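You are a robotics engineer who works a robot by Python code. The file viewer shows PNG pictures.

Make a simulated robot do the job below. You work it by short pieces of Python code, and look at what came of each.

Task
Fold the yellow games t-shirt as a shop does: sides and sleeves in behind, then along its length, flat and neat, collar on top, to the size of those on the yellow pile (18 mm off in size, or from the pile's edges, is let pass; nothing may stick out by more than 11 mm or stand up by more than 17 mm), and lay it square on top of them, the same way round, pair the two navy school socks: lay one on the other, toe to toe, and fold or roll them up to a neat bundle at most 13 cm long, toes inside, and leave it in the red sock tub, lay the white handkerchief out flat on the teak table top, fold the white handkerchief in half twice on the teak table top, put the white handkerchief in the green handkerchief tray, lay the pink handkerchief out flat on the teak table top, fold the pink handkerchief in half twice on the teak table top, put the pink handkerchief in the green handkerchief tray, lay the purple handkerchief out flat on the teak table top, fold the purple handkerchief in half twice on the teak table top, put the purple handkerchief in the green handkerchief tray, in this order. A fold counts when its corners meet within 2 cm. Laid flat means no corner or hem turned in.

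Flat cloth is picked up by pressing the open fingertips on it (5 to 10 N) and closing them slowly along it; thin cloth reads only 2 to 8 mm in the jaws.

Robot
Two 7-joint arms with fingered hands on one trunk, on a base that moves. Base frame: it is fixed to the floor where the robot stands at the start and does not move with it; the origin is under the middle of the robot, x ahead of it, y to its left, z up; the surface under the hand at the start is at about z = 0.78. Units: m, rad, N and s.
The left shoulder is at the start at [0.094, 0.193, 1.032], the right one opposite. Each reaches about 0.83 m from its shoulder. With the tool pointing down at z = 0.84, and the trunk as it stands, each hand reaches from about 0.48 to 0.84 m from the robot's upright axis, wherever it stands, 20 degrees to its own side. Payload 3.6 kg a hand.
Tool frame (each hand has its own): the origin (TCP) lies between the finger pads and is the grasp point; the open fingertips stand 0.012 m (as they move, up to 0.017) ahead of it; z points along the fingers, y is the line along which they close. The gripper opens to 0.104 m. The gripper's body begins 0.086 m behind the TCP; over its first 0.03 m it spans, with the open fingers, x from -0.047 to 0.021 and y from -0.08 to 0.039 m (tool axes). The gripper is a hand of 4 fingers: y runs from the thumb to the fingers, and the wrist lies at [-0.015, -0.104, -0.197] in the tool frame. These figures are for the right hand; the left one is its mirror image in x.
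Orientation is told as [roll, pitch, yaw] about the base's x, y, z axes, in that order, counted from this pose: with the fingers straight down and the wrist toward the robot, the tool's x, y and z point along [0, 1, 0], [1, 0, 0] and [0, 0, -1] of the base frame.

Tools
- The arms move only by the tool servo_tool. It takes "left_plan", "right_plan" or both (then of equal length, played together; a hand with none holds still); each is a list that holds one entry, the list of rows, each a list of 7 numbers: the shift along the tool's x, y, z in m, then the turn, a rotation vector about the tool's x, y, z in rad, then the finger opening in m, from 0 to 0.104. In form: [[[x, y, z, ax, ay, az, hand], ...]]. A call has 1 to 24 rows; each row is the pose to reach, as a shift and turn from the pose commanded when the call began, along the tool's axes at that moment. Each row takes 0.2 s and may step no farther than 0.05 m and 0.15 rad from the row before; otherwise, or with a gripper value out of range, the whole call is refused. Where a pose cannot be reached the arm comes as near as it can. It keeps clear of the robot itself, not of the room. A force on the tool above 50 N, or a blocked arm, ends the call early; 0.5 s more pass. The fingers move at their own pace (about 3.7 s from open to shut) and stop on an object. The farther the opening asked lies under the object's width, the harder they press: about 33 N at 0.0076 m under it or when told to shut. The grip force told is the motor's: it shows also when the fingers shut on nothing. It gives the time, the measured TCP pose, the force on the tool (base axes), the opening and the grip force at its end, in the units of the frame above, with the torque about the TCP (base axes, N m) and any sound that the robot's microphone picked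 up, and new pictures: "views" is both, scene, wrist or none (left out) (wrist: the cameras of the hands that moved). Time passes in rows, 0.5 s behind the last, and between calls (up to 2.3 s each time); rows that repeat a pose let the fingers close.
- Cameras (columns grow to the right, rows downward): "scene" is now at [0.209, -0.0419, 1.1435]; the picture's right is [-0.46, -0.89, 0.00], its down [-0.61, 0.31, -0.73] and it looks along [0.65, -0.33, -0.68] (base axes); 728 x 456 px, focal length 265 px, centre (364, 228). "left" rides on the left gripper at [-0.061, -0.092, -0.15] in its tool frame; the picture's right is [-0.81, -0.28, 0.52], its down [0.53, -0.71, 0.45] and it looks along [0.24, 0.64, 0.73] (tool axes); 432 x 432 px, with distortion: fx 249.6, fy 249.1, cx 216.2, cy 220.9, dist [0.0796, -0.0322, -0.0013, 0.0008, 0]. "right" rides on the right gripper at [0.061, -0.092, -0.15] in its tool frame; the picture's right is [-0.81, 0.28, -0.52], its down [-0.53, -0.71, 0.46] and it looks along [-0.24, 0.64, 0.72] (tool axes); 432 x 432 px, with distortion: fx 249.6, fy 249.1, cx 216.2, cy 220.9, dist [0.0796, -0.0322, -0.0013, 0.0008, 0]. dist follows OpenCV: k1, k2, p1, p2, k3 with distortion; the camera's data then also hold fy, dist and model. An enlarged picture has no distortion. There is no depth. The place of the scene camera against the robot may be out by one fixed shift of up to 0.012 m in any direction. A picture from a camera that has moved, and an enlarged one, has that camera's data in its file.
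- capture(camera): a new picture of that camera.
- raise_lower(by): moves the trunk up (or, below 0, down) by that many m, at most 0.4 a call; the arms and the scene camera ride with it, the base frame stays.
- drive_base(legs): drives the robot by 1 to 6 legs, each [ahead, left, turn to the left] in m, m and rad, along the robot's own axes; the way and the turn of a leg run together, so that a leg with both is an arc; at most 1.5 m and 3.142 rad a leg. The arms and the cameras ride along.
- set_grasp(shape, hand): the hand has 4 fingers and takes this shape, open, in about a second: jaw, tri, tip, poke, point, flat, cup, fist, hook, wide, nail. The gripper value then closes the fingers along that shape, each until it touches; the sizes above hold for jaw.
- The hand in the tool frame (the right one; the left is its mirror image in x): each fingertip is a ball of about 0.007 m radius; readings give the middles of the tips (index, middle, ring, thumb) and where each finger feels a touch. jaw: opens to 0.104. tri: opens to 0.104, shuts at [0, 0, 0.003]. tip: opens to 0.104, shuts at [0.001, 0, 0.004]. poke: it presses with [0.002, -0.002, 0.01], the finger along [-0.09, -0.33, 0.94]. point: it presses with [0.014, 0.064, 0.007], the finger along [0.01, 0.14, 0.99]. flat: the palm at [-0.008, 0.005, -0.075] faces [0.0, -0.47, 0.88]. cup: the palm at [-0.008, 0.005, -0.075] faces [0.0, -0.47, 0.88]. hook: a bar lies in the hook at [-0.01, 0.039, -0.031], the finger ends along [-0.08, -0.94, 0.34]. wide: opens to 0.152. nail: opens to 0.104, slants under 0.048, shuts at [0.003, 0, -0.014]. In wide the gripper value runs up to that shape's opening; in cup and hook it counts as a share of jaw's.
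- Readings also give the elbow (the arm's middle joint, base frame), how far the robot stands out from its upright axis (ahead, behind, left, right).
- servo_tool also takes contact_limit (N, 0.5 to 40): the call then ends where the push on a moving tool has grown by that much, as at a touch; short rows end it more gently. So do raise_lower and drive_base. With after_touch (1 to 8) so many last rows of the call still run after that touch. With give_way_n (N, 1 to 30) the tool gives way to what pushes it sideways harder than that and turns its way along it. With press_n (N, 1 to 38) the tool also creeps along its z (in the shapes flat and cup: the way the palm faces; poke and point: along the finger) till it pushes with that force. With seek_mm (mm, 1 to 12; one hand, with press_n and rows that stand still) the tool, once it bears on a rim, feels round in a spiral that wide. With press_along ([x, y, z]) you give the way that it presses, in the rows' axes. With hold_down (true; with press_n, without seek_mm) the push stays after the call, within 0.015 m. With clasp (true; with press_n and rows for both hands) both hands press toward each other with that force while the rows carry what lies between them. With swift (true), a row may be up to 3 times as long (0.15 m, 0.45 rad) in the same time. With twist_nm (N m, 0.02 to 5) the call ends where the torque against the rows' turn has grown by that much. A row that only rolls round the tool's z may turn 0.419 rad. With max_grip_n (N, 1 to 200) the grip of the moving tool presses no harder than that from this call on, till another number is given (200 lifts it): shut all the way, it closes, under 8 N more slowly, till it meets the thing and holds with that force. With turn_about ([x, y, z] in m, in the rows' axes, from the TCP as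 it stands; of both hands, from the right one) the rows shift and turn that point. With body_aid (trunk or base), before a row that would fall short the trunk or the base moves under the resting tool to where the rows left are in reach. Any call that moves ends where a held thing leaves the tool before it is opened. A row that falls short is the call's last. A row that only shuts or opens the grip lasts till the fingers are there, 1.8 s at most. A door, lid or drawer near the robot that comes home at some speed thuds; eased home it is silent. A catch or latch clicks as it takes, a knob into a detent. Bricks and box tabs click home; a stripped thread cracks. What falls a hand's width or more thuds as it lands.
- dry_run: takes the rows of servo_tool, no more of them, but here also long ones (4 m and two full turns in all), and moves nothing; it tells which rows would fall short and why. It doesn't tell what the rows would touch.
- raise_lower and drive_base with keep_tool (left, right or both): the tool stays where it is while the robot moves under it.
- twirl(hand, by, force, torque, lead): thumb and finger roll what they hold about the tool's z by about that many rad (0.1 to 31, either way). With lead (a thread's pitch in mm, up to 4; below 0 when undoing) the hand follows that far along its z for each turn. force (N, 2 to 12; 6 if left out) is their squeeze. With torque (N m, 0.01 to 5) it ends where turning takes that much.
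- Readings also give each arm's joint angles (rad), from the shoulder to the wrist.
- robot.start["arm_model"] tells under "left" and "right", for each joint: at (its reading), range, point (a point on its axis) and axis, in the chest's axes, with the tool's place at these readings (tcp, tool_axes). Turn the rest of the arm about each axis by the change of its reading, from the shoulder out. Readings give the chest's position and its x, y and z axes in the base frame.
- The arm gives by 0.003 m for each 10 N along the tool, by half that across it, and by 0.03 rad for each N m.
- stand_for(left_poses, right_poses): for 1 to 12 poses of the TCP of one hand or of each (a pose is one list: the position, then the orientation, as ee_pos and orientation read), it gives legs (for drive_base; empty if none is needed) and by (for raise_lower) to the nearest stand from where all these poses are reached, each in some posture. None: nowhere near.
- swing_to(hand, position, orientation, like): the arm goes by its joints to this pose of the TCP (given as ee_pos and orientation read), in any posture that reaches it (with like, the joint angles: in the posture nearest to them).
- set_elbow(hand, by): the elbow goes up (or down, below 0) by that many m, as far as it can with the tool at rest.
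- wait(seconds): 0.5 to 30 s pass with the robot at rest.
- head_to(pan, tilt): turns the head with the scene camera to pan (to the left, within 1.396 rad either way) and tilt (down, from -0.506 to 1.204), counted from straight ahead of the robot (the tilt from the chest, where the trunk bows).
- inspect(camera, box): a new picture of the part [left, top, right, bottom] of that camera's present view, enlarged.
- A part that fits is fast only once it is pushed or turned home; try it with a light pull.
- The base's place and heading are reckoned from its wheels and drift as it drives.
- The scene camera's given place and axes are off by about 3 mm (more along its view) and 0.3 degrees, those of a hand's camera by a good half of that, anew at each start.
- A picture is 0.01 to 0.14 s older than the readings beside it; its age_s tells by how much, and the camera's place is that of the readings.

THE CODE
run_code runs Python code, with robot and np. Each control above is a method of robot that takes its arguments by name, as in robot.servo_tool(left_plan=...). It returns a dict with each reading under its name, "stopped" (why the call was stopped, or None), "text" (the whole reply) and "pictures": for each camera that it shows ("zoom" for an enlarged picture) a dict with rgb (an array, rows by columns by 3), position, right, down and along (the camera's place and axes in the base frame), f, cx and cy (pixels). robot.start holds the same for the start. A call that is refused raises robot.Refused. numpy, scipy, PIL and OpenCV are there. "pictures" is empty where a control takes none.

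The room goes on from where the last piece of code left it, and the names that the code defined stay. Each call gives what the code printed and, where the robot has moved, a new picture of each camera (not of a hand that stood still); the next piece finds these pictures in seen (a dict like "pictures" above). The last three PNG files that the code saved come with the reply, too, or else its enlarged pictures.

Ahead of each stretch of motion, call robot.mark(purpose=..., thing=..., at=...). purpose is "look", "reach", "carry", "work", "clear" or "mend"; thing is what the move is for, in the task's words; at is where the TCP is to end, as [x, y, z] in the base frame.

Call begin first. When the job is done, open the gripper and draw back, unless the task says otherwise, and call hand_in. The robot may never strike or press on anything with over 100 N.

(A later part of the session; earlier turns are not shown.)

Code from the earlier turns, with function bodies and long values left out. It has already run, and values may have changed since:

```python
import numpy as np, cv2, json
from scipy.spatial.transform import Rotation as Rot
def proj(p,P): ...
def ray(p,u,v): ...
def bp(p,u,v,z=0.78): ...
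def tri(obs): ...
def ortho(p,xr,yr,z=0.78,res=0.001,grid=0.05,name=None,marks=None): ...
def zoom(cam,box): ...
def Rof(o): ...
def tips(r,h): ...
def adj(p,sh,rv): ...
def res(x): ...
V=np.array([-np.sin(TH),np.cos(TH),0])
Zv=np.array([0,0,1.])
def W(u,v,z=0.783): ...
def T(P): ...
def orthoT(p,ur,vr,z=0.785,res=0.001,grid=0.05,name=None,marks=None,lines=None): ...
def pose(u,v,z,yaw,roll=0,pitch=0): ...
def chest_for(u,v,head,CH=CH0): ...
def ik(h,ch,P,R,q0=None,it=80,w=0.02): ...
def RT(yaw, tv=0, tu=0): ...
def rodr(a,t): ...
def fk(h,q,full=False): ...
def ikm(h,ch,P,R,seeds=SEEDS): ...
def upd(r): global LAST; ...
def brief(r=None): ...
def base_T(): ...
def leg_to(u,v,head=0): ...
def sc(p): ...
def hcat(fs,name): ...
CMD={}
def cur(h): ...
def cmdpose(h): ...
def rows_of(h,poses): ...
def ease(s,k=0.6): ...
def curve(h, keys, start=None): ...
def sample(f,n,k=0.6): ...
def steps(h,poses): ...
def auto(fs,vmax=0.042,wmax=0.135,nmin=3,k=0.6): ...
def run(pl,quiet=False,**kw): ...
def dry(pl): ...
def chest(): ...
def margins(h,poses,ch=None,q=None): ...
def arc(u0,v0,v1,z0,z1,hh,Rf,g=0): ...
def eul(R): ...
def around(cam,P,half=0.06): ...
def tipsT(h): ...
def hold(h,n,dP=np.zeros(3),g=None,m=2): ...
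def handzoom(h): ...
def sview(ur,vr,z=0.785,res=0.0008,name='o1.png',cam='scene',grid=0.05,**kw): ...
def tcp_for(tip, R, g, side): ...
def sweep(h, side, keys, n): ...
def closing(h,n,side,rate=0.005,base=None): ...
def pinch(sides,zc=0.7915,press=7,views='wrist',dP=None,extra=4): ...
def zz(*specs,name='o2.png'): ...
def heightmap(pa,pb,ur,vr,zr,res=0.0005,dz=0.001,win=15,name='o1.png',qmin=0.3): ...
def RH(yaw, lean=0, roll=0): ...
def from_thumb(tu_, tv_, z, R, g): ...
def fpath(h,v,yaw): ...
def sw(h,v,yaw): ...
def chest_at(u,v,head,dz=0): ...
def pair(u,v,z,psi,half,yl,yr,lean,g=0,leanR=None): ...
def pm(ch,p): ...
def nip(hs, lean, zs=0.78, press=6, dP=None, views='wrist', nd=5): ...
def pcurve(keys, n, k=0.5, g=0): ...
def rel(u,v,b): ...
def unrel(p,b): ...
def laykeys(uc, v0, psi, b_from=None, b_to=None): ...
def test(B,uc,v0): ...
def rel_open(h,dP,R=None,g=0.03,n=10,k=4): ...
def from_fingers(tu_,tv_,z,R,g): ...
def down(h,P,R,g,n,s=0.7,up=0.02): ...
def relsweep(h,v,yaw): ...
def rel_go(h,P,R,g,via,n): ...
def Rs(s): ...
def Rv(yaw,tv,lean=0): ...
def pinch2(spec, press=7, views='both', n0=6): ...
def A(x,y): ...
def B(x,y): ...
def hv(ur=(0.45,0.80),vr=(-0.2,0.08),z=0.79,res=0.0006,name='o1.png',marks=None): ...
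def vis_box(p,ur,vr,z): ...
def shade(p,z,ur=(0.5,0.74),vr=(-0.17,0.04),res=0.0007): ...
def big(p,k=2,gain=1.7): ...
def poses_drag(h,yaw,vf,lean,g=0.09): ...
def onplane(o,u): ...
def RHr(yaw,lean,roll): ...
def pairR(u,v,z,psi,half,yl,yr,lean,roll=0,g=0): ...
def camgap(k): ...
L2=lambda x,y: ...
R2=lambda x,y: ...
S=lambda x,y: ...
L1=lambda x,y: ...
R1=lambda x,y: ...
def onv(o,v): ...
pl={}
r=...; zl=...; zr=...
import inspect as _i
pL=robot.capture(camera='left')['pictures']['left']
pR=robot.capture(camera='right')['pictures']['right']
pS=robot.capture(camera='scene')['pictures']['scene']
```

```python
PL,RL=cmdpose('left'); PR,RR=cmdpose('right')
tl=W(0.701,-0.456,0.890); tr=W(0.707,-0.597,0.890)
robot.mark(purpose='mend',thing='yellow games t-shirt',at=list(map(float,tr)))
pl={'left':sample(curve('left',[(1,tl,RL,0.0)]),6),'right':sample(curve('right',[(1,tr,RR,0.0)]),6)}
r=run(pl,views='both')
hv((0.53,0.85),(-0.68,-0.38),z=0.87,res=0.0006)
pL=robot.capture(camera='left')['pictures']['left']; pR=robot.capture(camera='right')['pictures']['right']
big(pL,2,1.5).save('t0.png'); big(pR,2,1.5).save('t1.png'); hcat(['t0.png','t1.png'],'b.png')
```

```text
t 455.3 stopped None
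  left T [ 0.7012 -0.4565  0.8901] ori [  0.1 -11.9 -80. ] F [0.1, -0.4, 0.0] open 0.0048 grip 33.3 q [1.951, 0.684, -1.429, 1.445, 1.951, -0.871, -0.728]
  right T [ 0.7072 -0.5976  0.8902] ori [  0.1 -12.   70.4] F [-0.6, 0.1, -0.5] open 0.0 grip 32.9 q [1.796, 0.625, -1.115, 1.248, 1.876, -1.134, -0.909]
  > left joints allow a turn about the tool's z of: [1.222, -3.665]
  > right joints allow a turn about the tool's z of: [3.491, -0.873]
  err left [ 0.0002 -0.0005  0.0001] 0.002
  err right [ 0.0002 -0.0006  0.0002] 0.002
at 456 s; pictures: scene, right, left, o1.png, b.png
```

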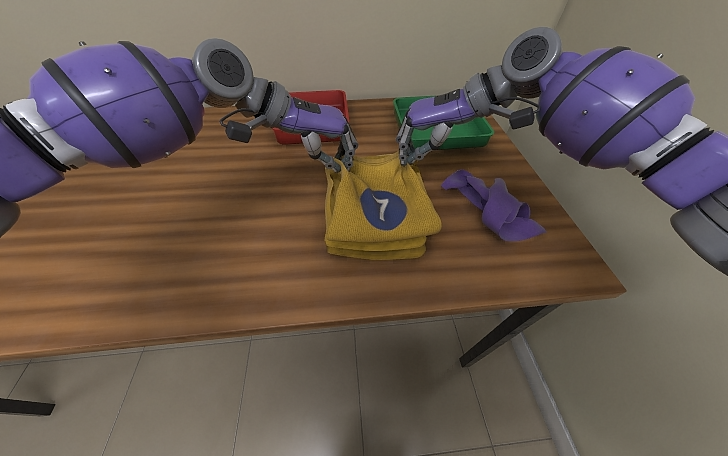

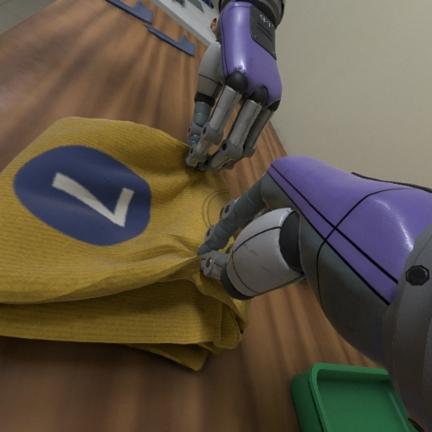

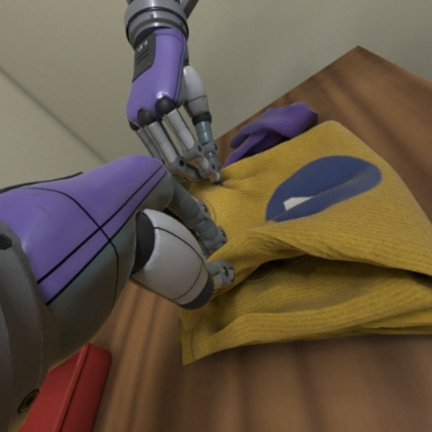

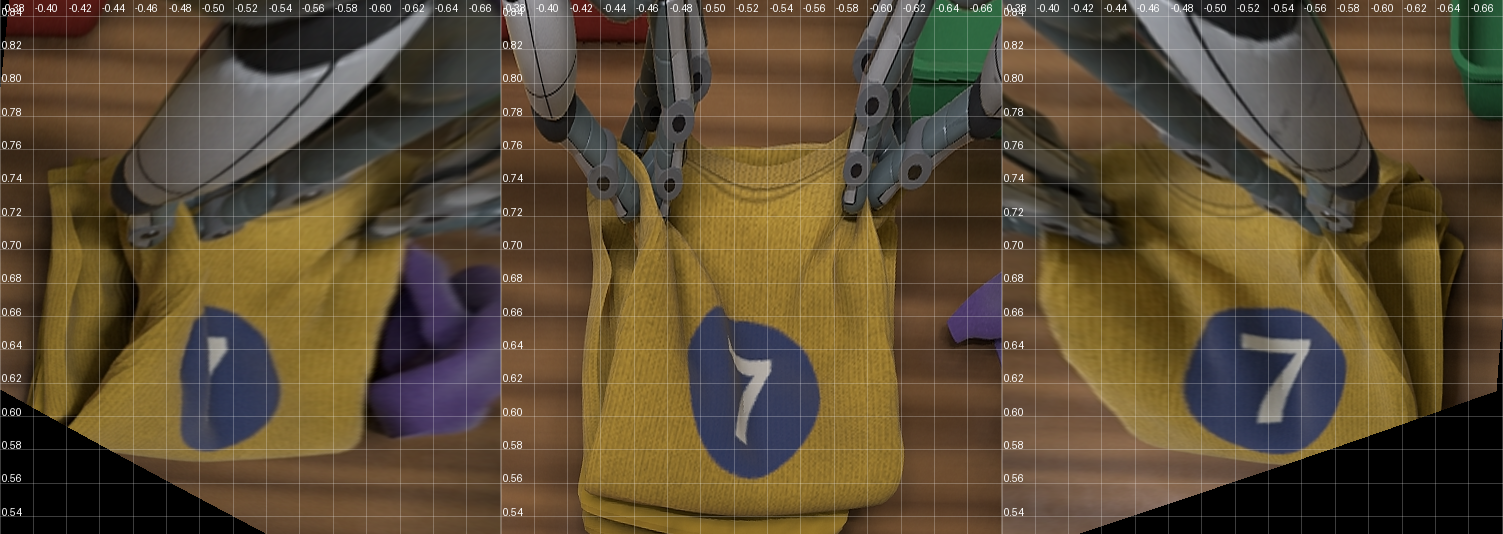

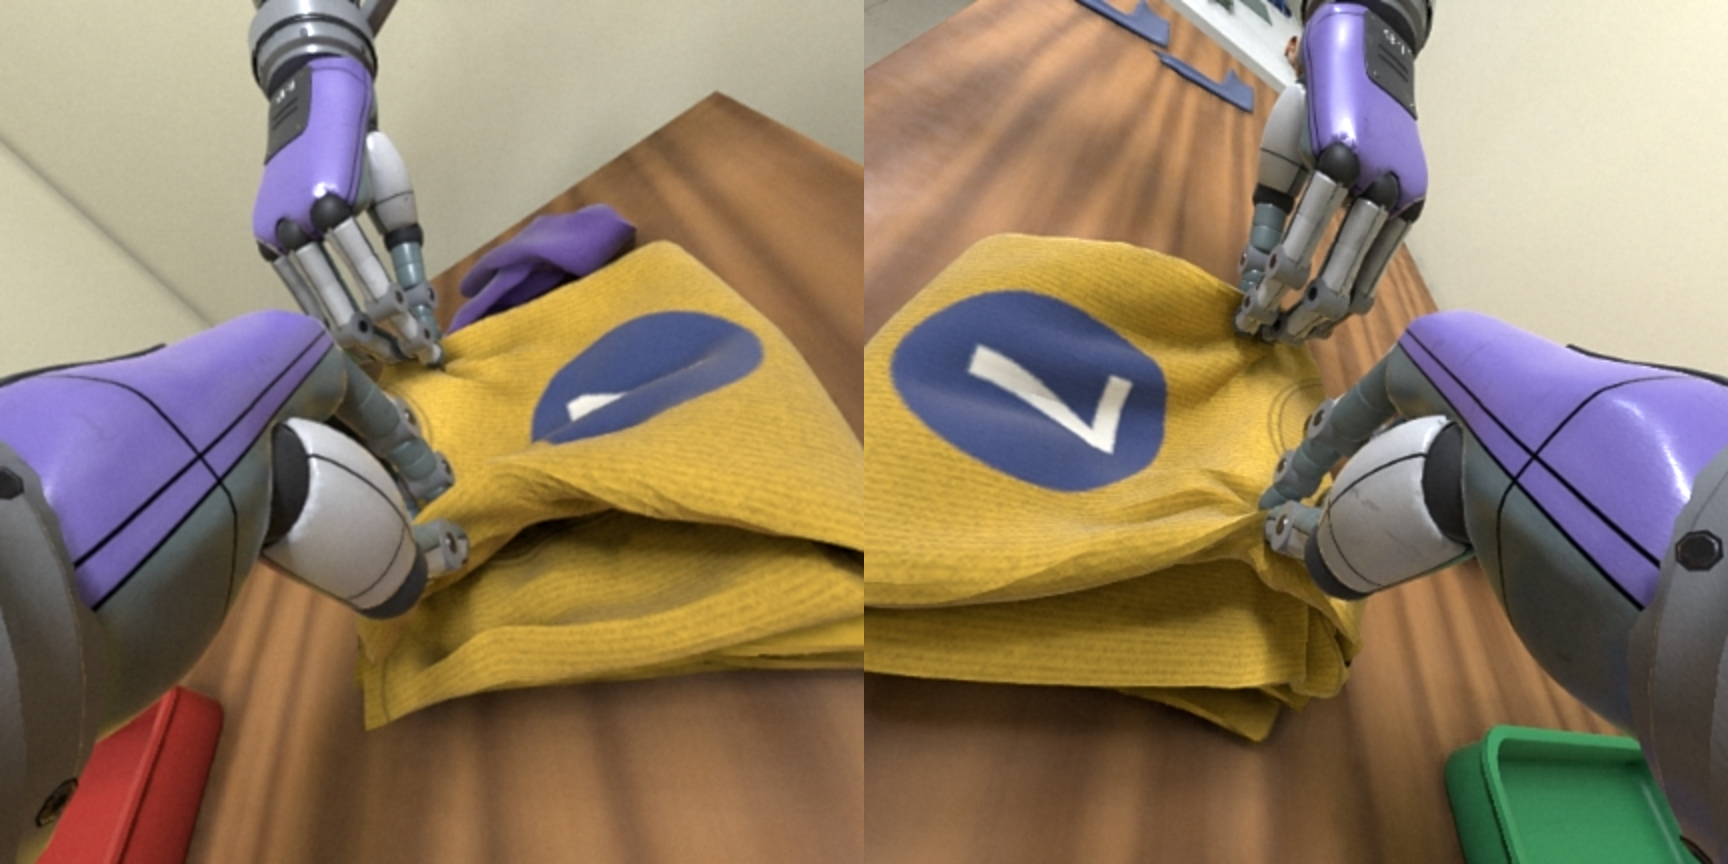

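```python
z1=zoom('scene',[315,125,435,205]); big(z1,1.5,1.4).save('a.png')
zr=zoom('right',[150,230,290,370]); zl=zoom('left',[140,230,280,370])
big(zl,1.7,1.9).save('t0.png'); big(zr,1.7,1.9).save('t1.png'); hcat(['t0.png','t1.png'],'b.png')
zr2=zoom('right',[150,120,270,240]); zl2=zoom('left',[160,120,280,240])
big(zl2,1.7,1.9).save('t0.png'); big(zr2,1.7,1.9).save('t1.png'); hcat(['t0.png','t1.png'],'c.png')
```

```text
at 456 s; pictures: a.png, b.png, c.png
```

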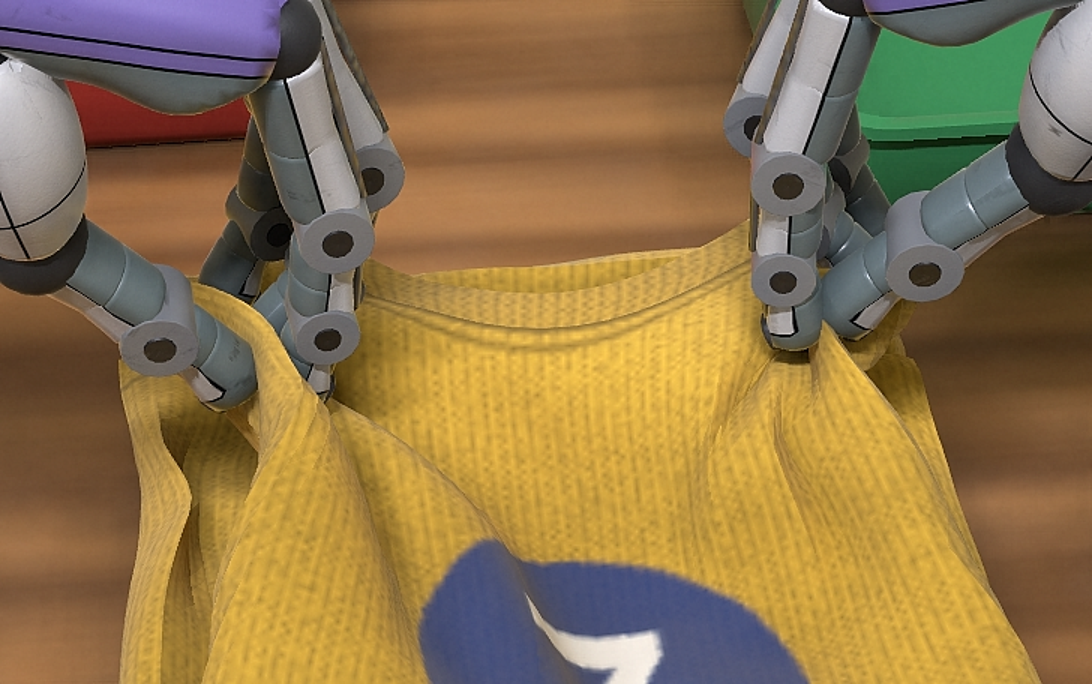

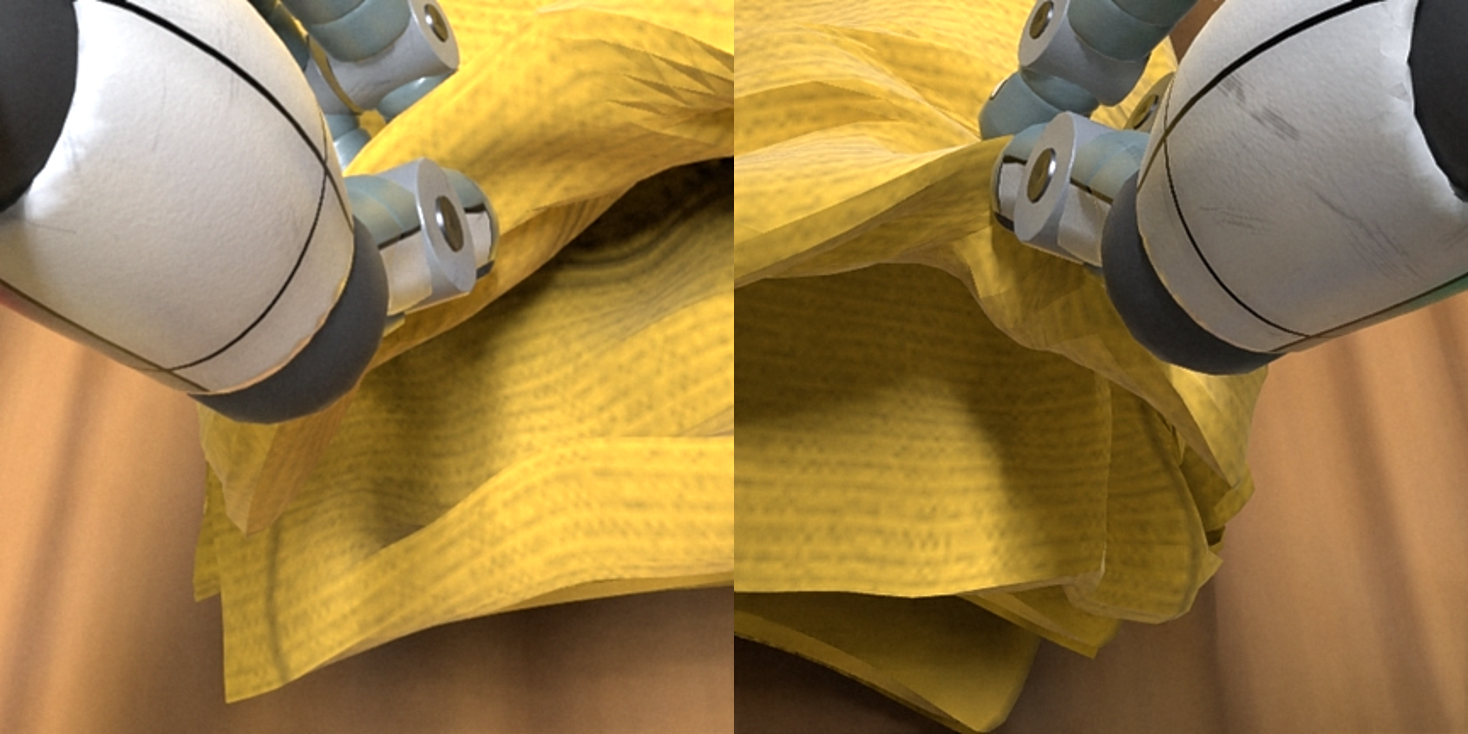

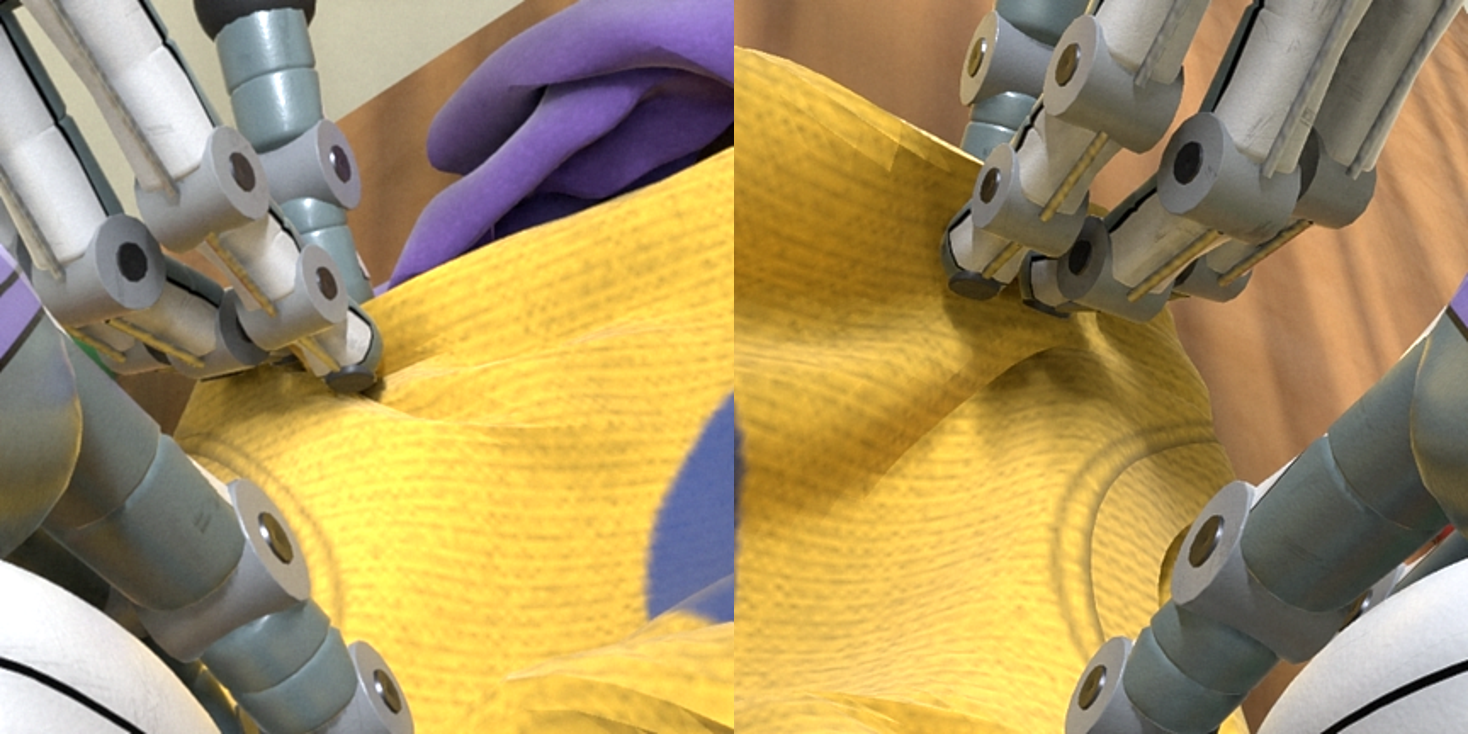

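```python
def pitchV(R,a): return Rot.from_rotvec(-V*np.radians(a)).as_matrix()@R   # fingers point toward +u, far side rises
RL0,RR0=RH(-80,12),RH(70,12)
tl=W(0.703,-0.451,0.882); tr=W(0.708,-0.598,0.882)
pl={'left':sample(curve('left',[(1,tl,pitchV(RL0,24),0.0)]),6),'right':sample(curve('right',[(1,tr,pitchV(RR0,24),0.0)]),6)}
r=dry(pl)
if r['text'].startswith('every'):
    robot.mark(purpose='work',thing='yellow games t-shirt',at=list(map(float,tr)))
    r=run(pl,views='both')
    z1=zoom('scene',[315,125,435,205]); big(z1,1.5,1.4).save('a.png')
    pL=robot.capture(camera='left')['pictures']['left']; pR=robot.capture(camera='right')['pictures']['right']
    big(pL,2,1.5).save('t0.png'); big(pR,2,1.5).save('t1.png'); hcat(['t0.png','t1.png'],'b.png')
```

```text
every row is in reach
left fingertips at the last pose, as now bent (base frame): [[0.549, -0.635, 0.879], [0.564, -0.635, 0.885], [0.58, -0.63, 0.893], [0.554, -0.62, 0.88]]
right fingertips at the last pose, as now bent (base frame): [[0.524, -0.752, 0.879], [0.53, -0.771, 0.885], [0.542, -0.781, 0.893], [0.52, -0.762, 0.882]]
t 457.3 stopped None
  left T [ 0.7025 -0.4514  0.8817] ori [ 24.2 -14.8 -85.6] F [-0.1, -0.5, 0.2] open 0.0047 grip 33.2 q [1.913, 0.831, -1.501, 1.766, 1.478, -0.52, -0.579]
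  right T [ 0.7081 -0.5976  0.8817] ori [-23.8 -18.8  76.4] F [-0.4, 0.5, -0.2] open 0.0 grip 32.9 q [1.62, 0.803, -1.08, 1.597, 1.728, -0.726, -1.042]
  > left joints allow a turn about the tool's z of: [2.967, 0.0]
  > right joints allow a turn about the tool's z of: [0.349, -2.618]
  err left [-0.0005 -0.0004 -0.0003] 0.007
  err right [ 0.0001  0.0004 -0.0003] 0.004
at 458 s; pictures: scene, right, left, a.png, b.png
```

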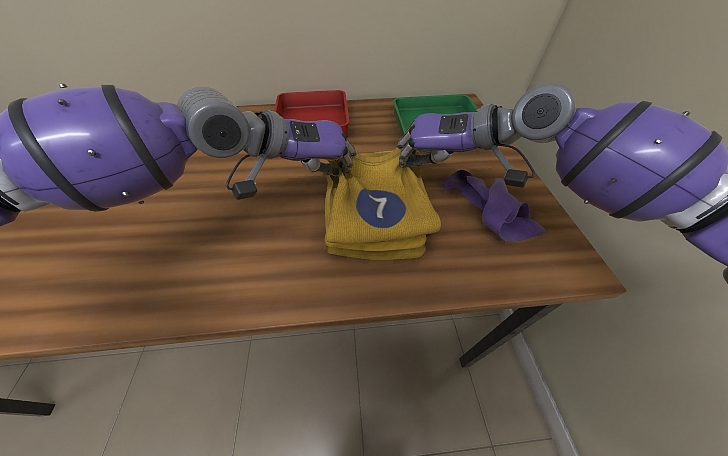

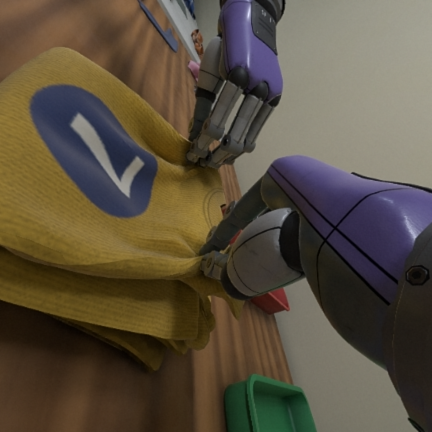

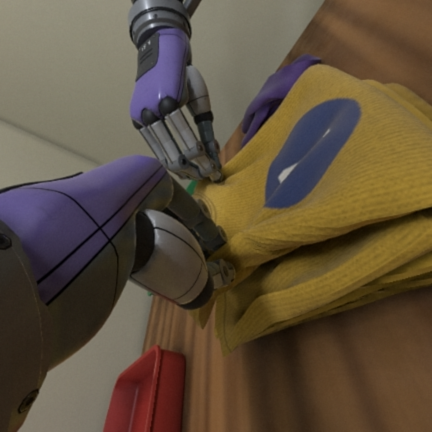

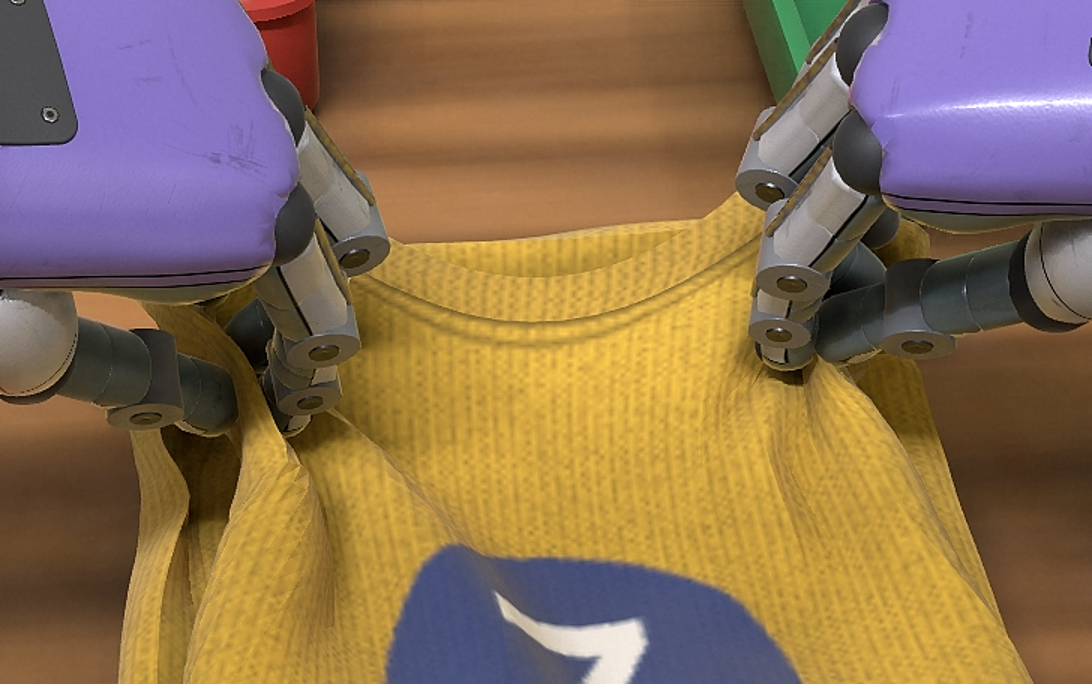

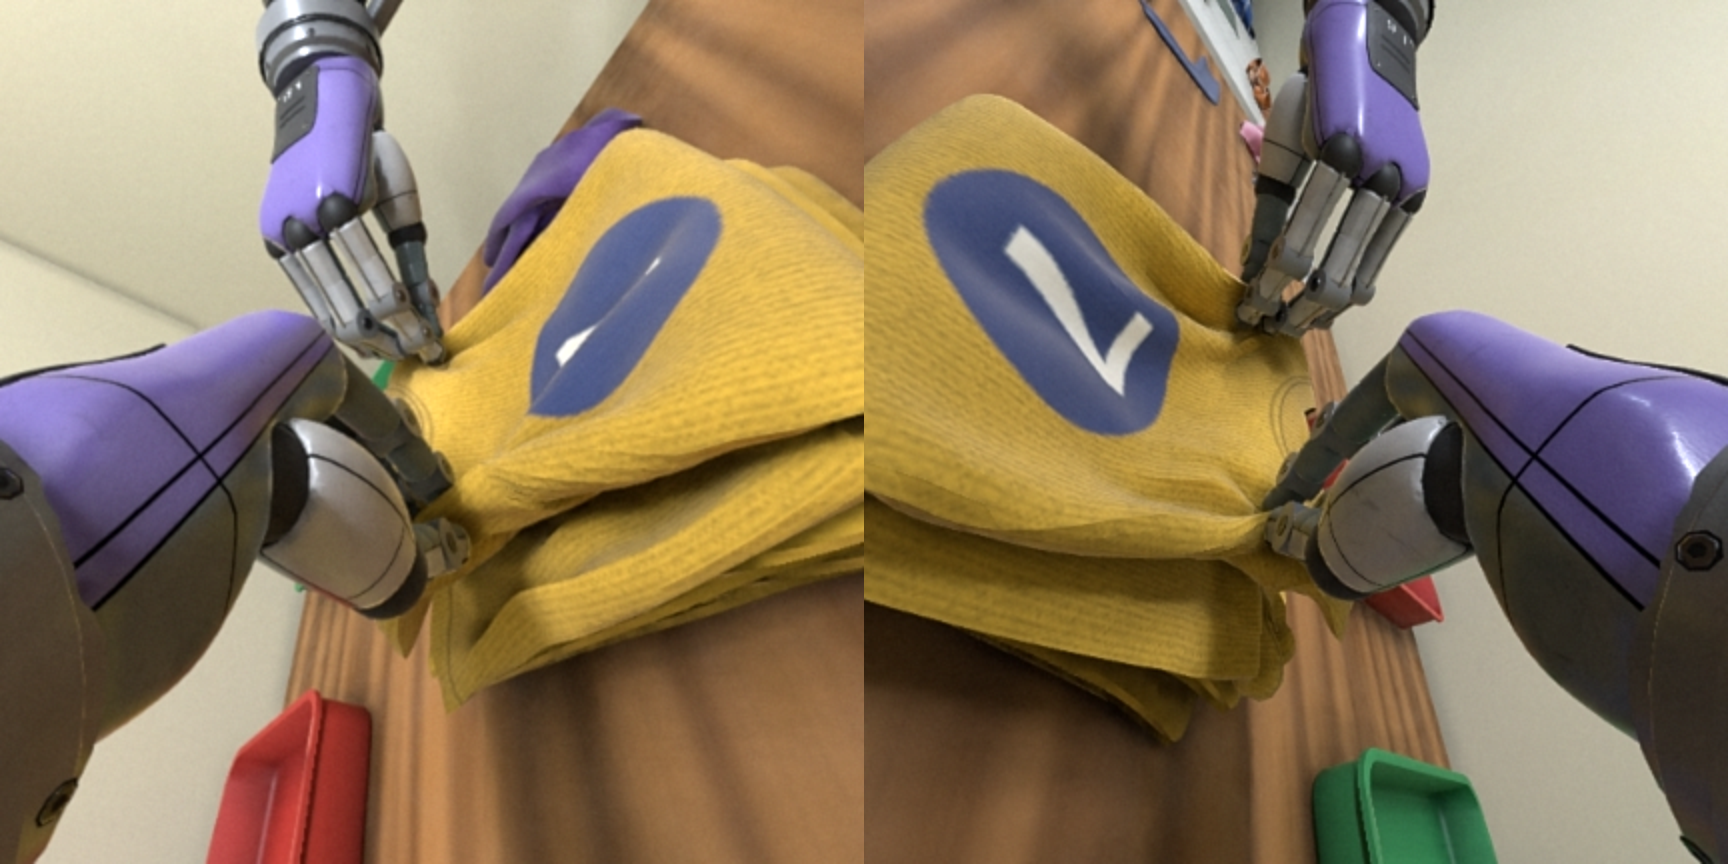

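```python
zr=zoom('right',[140,260,260,380]); zl=zoom('left',[175,255,295,375])
big(zl,1.7,2.2).save('t0.png'); big(zr,1.7,2.2).save('t1.png'); hcat(['t0.png','t1.png'],'b.png')
q=sc(z1)
for n,(x,y) in dict(neck=(530,345),rtip=(738,192),back=(550,235)).items():
    print(n,[np.round(T(bp(q,x/1.5,y/1.5,z)),3) for z in(0.87,0.88,0.89)])
X,e=tri([(q,530/1.5,345/1.5),(pR,(1272-864)/2,410/2)]); print(T(X),e)
```

```text
neck [array([ 0.731, -0.529,  0.87 ]), array([ 0.719, -0.527,  0.88 ]), array([ 0.706, -0.525,  0.89 ])]
rtip [array([ 0.785, -0.589,  0.87 ]), array([ 0.771, -0.586,  0.88 ]), array([ 0.757, -0.582,  0.89 ])]
back [array([ 0.773, -0.539,  0.87 ]), array([ 0.759, -0.537,  0.88 ]), array([ 0.746, -0.535,  0.89 ])]
[ 0.71534538 -0.52593624  0.88024383] [0.0018745590939240472, 0.0018745590939239787]
at 458 s; pictures: b.png
```

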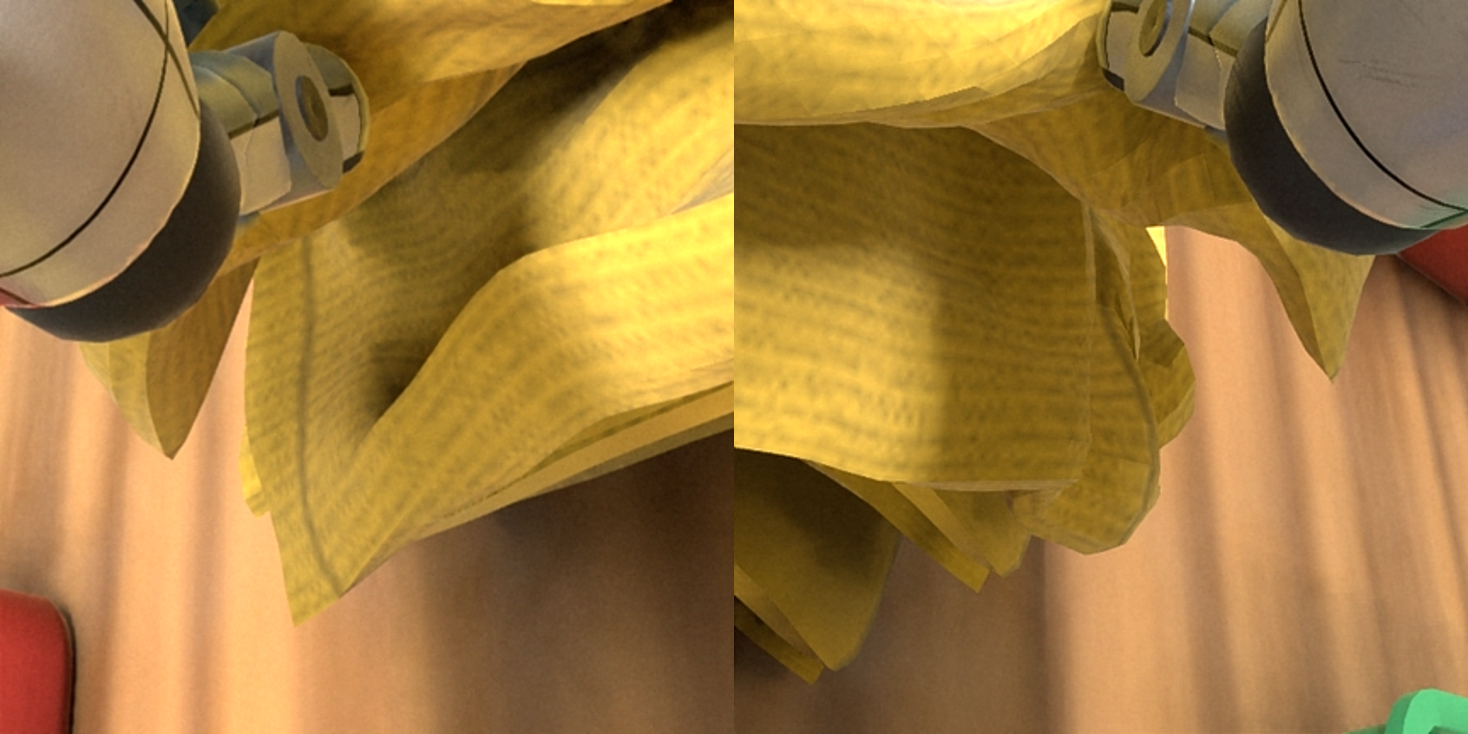

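```python
kl=[(0.6,W(0.710,-0.452,0.861),pitchV(RL0,20),0.0),(1,W(0.709,-0.452,0.853),pitchV(RL0,8),0.0)]
kr=[(0.6,W(0.715,-0.599,0.861),pitchV(RR0,20),0.0),(1,W(0.714,-0.599,0.853),pitchV(RR0,8),0.0)]
pl={'left':sample(curve('left',kl),7),'right':sample(curve('right',kr),7)}
for h in pl:
    P,R,_=pl[h][-1]; y=R[:,1].copy(); y[2]=0; y/=np.linalg.norm(y)
    for g in (0.013,0.019,0.025,0.031,0.037,0.043,0.049,0.049):
        pl[h].append((P-y*(g-0.004)/2+Zv*0.12*(g-0.004)/2,R,g))
r=dry(pl)
if r['text'].startswith('every'):
    robot.mark(purpose='work',thing='yellow games t-shirt',at=list(map(float,pl['right'][-1][0])))
    r=run(pl,views='both')
    print(np.round(tipsT('left'),3),np.round(tipsT('right'),3))
    z1=zoom('scene',[305,125,455,265]); big(z1,1.8,1.4).save('a.png')
    pL=robot.capture(camera='left')['pictures']['left']; pR=robot.capture(camera='right')['pictures']['right']
    big(pL,2,1.5).save('t0.png'); big(pR,2,1.5).save('t1.png'); hcat(['t0.png','t1.png'],'b.png')
```

```text
every row is in reach
left fingertips at the last pose, as now bent (base frame): [[0.557, -0.615, 0.854], [0.574, -0.615, 0.856], [0.592, -0.61, 0.86], [0.563, -0.6, 0.855]]
right fingertips at the last pose, as now bent (base frame): [[0.517, -0.773, 0.853], [0.524, -0.793, 0.856], [0.537, -0.803, 0.86], [0.513, -0.784, 0.857]]
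t 461.4 stopped None
  left T [ 0.7061 -0.4292  0.8553] ori [  8.2 -13.6 -82. ] F [0.1, -0.3, 0.2] open 0.0458 grip 0.0 q [1.855, 0.78, -1.421, 1.532, 1.88, -0.735, -0.846]
  right T [ 0.7068 -0.6206  0.8554] ori [ -7.9 -14.6  71.7] F [-0.8, 0.1, -0.1] open 0.0462 grip 0.1 q [1.689, 0.721, -1.11, 1.344, 1.871, -0.974, -1.051]
  > left joints allow a turn about the tool's z of: [2.269, -0.175]
  > right joints allow a turn about the tool's z of: [3.84, -1.396]
  err left [ 0.0004  0.0005 -0.0004] 0.006
  err right [-0.0001 -0.0002 -0.0003] 0.003
[[ 0.706 -0.461  0.858]
 [ 0.722 -0.459  0.86 ]
 [ 0.738 -0.455  0.866]
 [ 0.702 -0.398  0.845]] [[ 0.712 -0.588  0.858]
 [ 0.727 -0.595  0.861]
 [ 0.743 -0.601  0.867]
 [ 0.698 -0.649  0.845]]
at 461 s; pictures: scene, right, left, a.png, b.png
```

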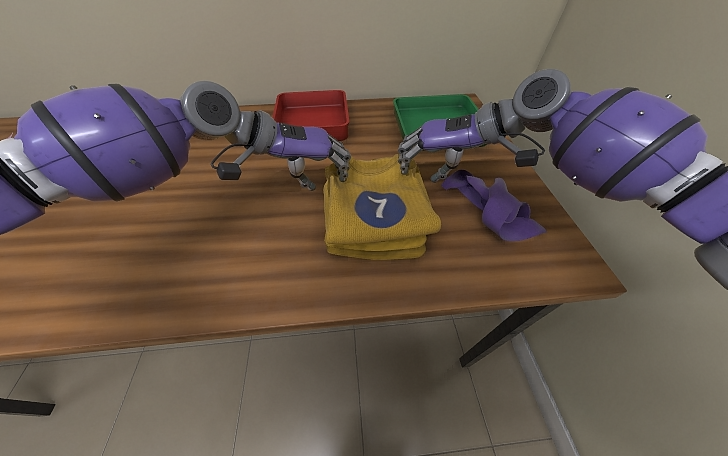

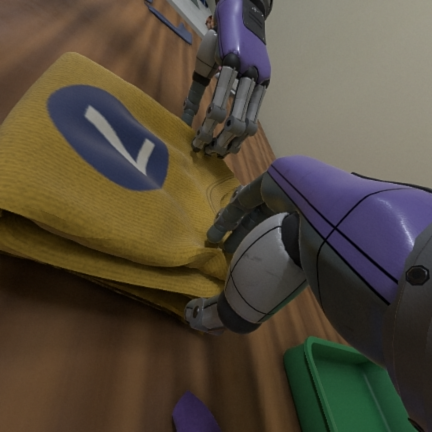

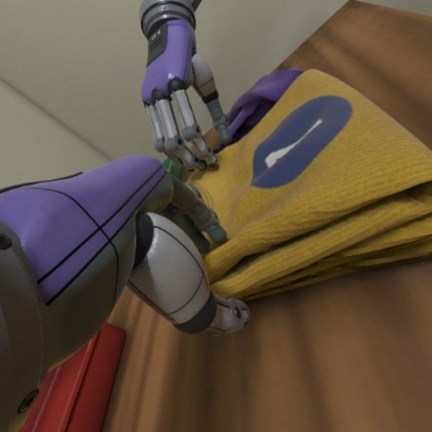

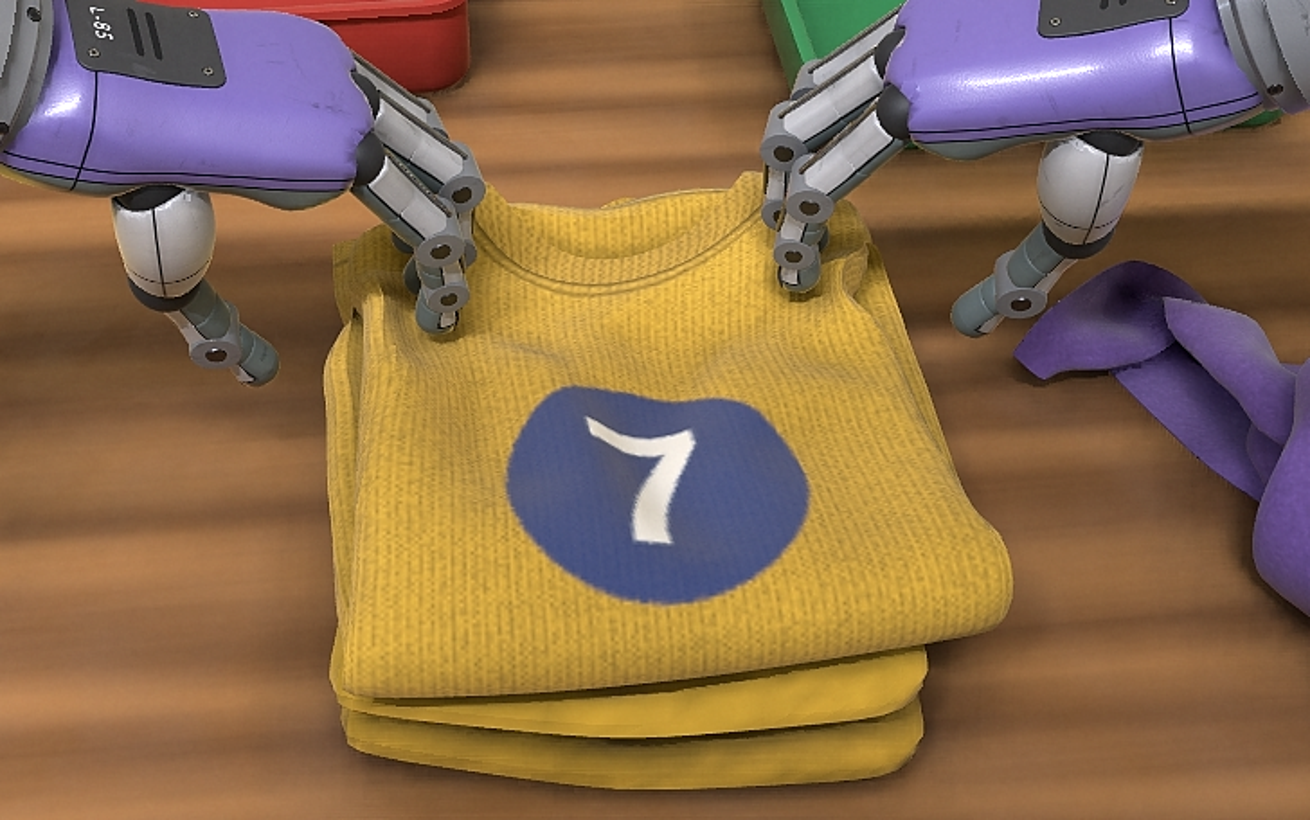

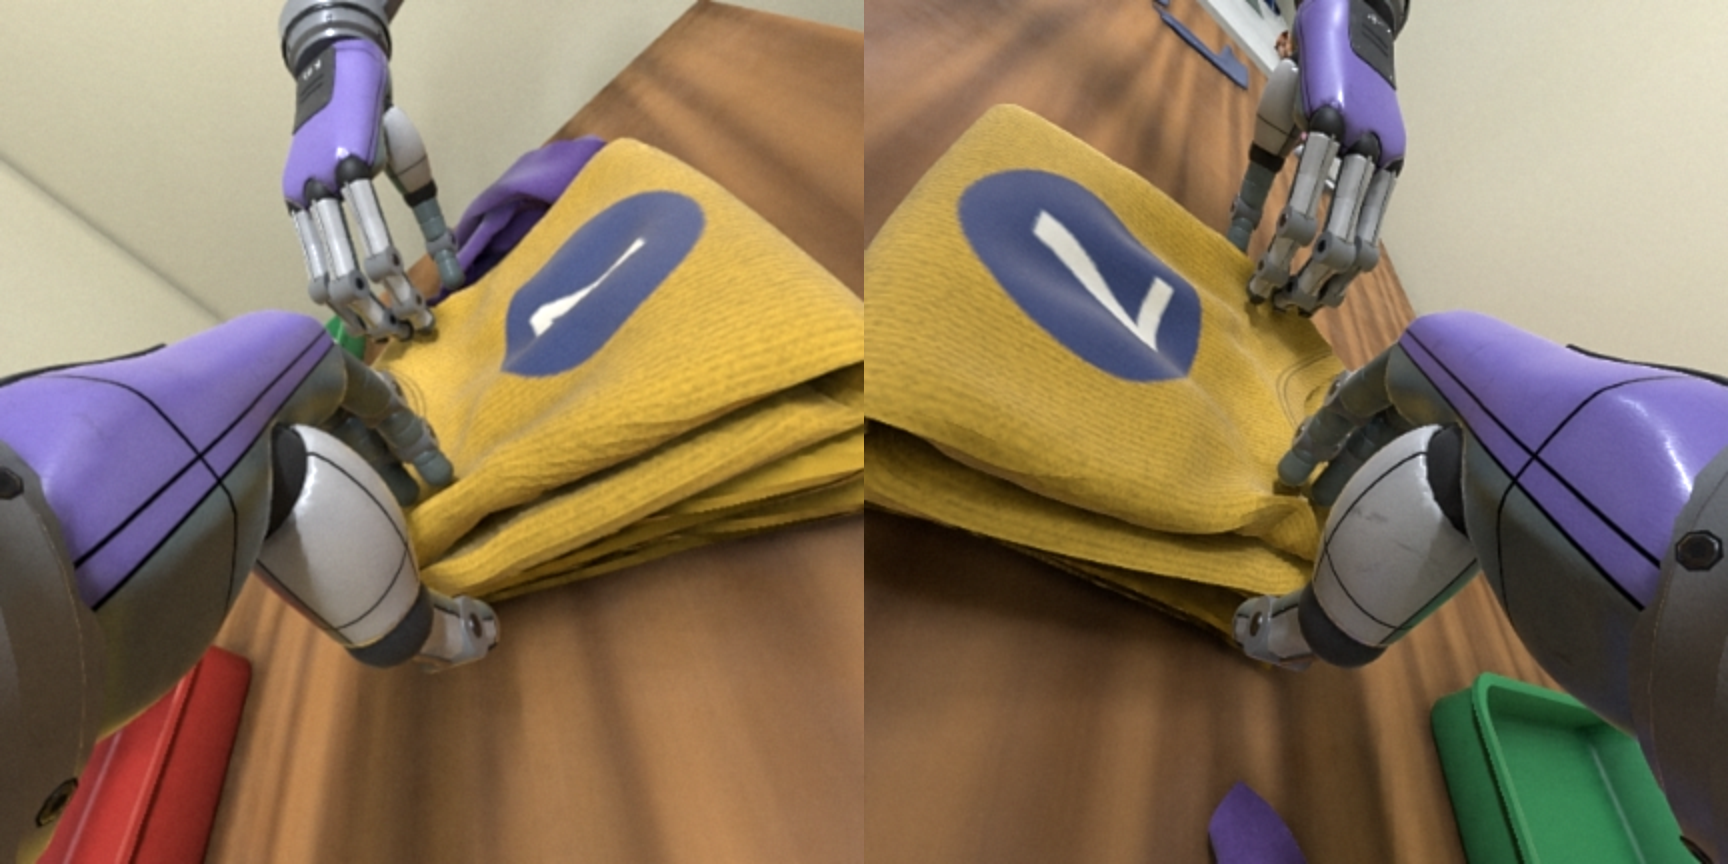

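```python
pile_marks=[(0.595,-0.421),(0.578,-0.609),(0.564,-0.517),(0.787,-0.436),(0.757,-0.627),(0.806,-0.488),(0.794,-0.589)]
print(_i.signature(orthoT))
hv((0.53,0.85),(-0.68,-0.38),z=0.85,res=0.0006)
zs=sc(zoom('scene',[320,170,450,265]))
zr=zoom('right',[0,40,190,230]); zl=zoom('left',[240,55,430,245])
big(zs,1.5,1.3).save('a.png'); big(zl,1.7,1.7).save('t0.png'); big(zr,1.7,1.7).save('t1.png'); hcat(['t0.png','t1.png'],'b.png')
```

```text
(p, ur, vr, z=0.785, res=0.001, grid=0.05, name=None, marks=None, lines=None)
at 461 s; pictures: o1.png, a.png, b.png
```

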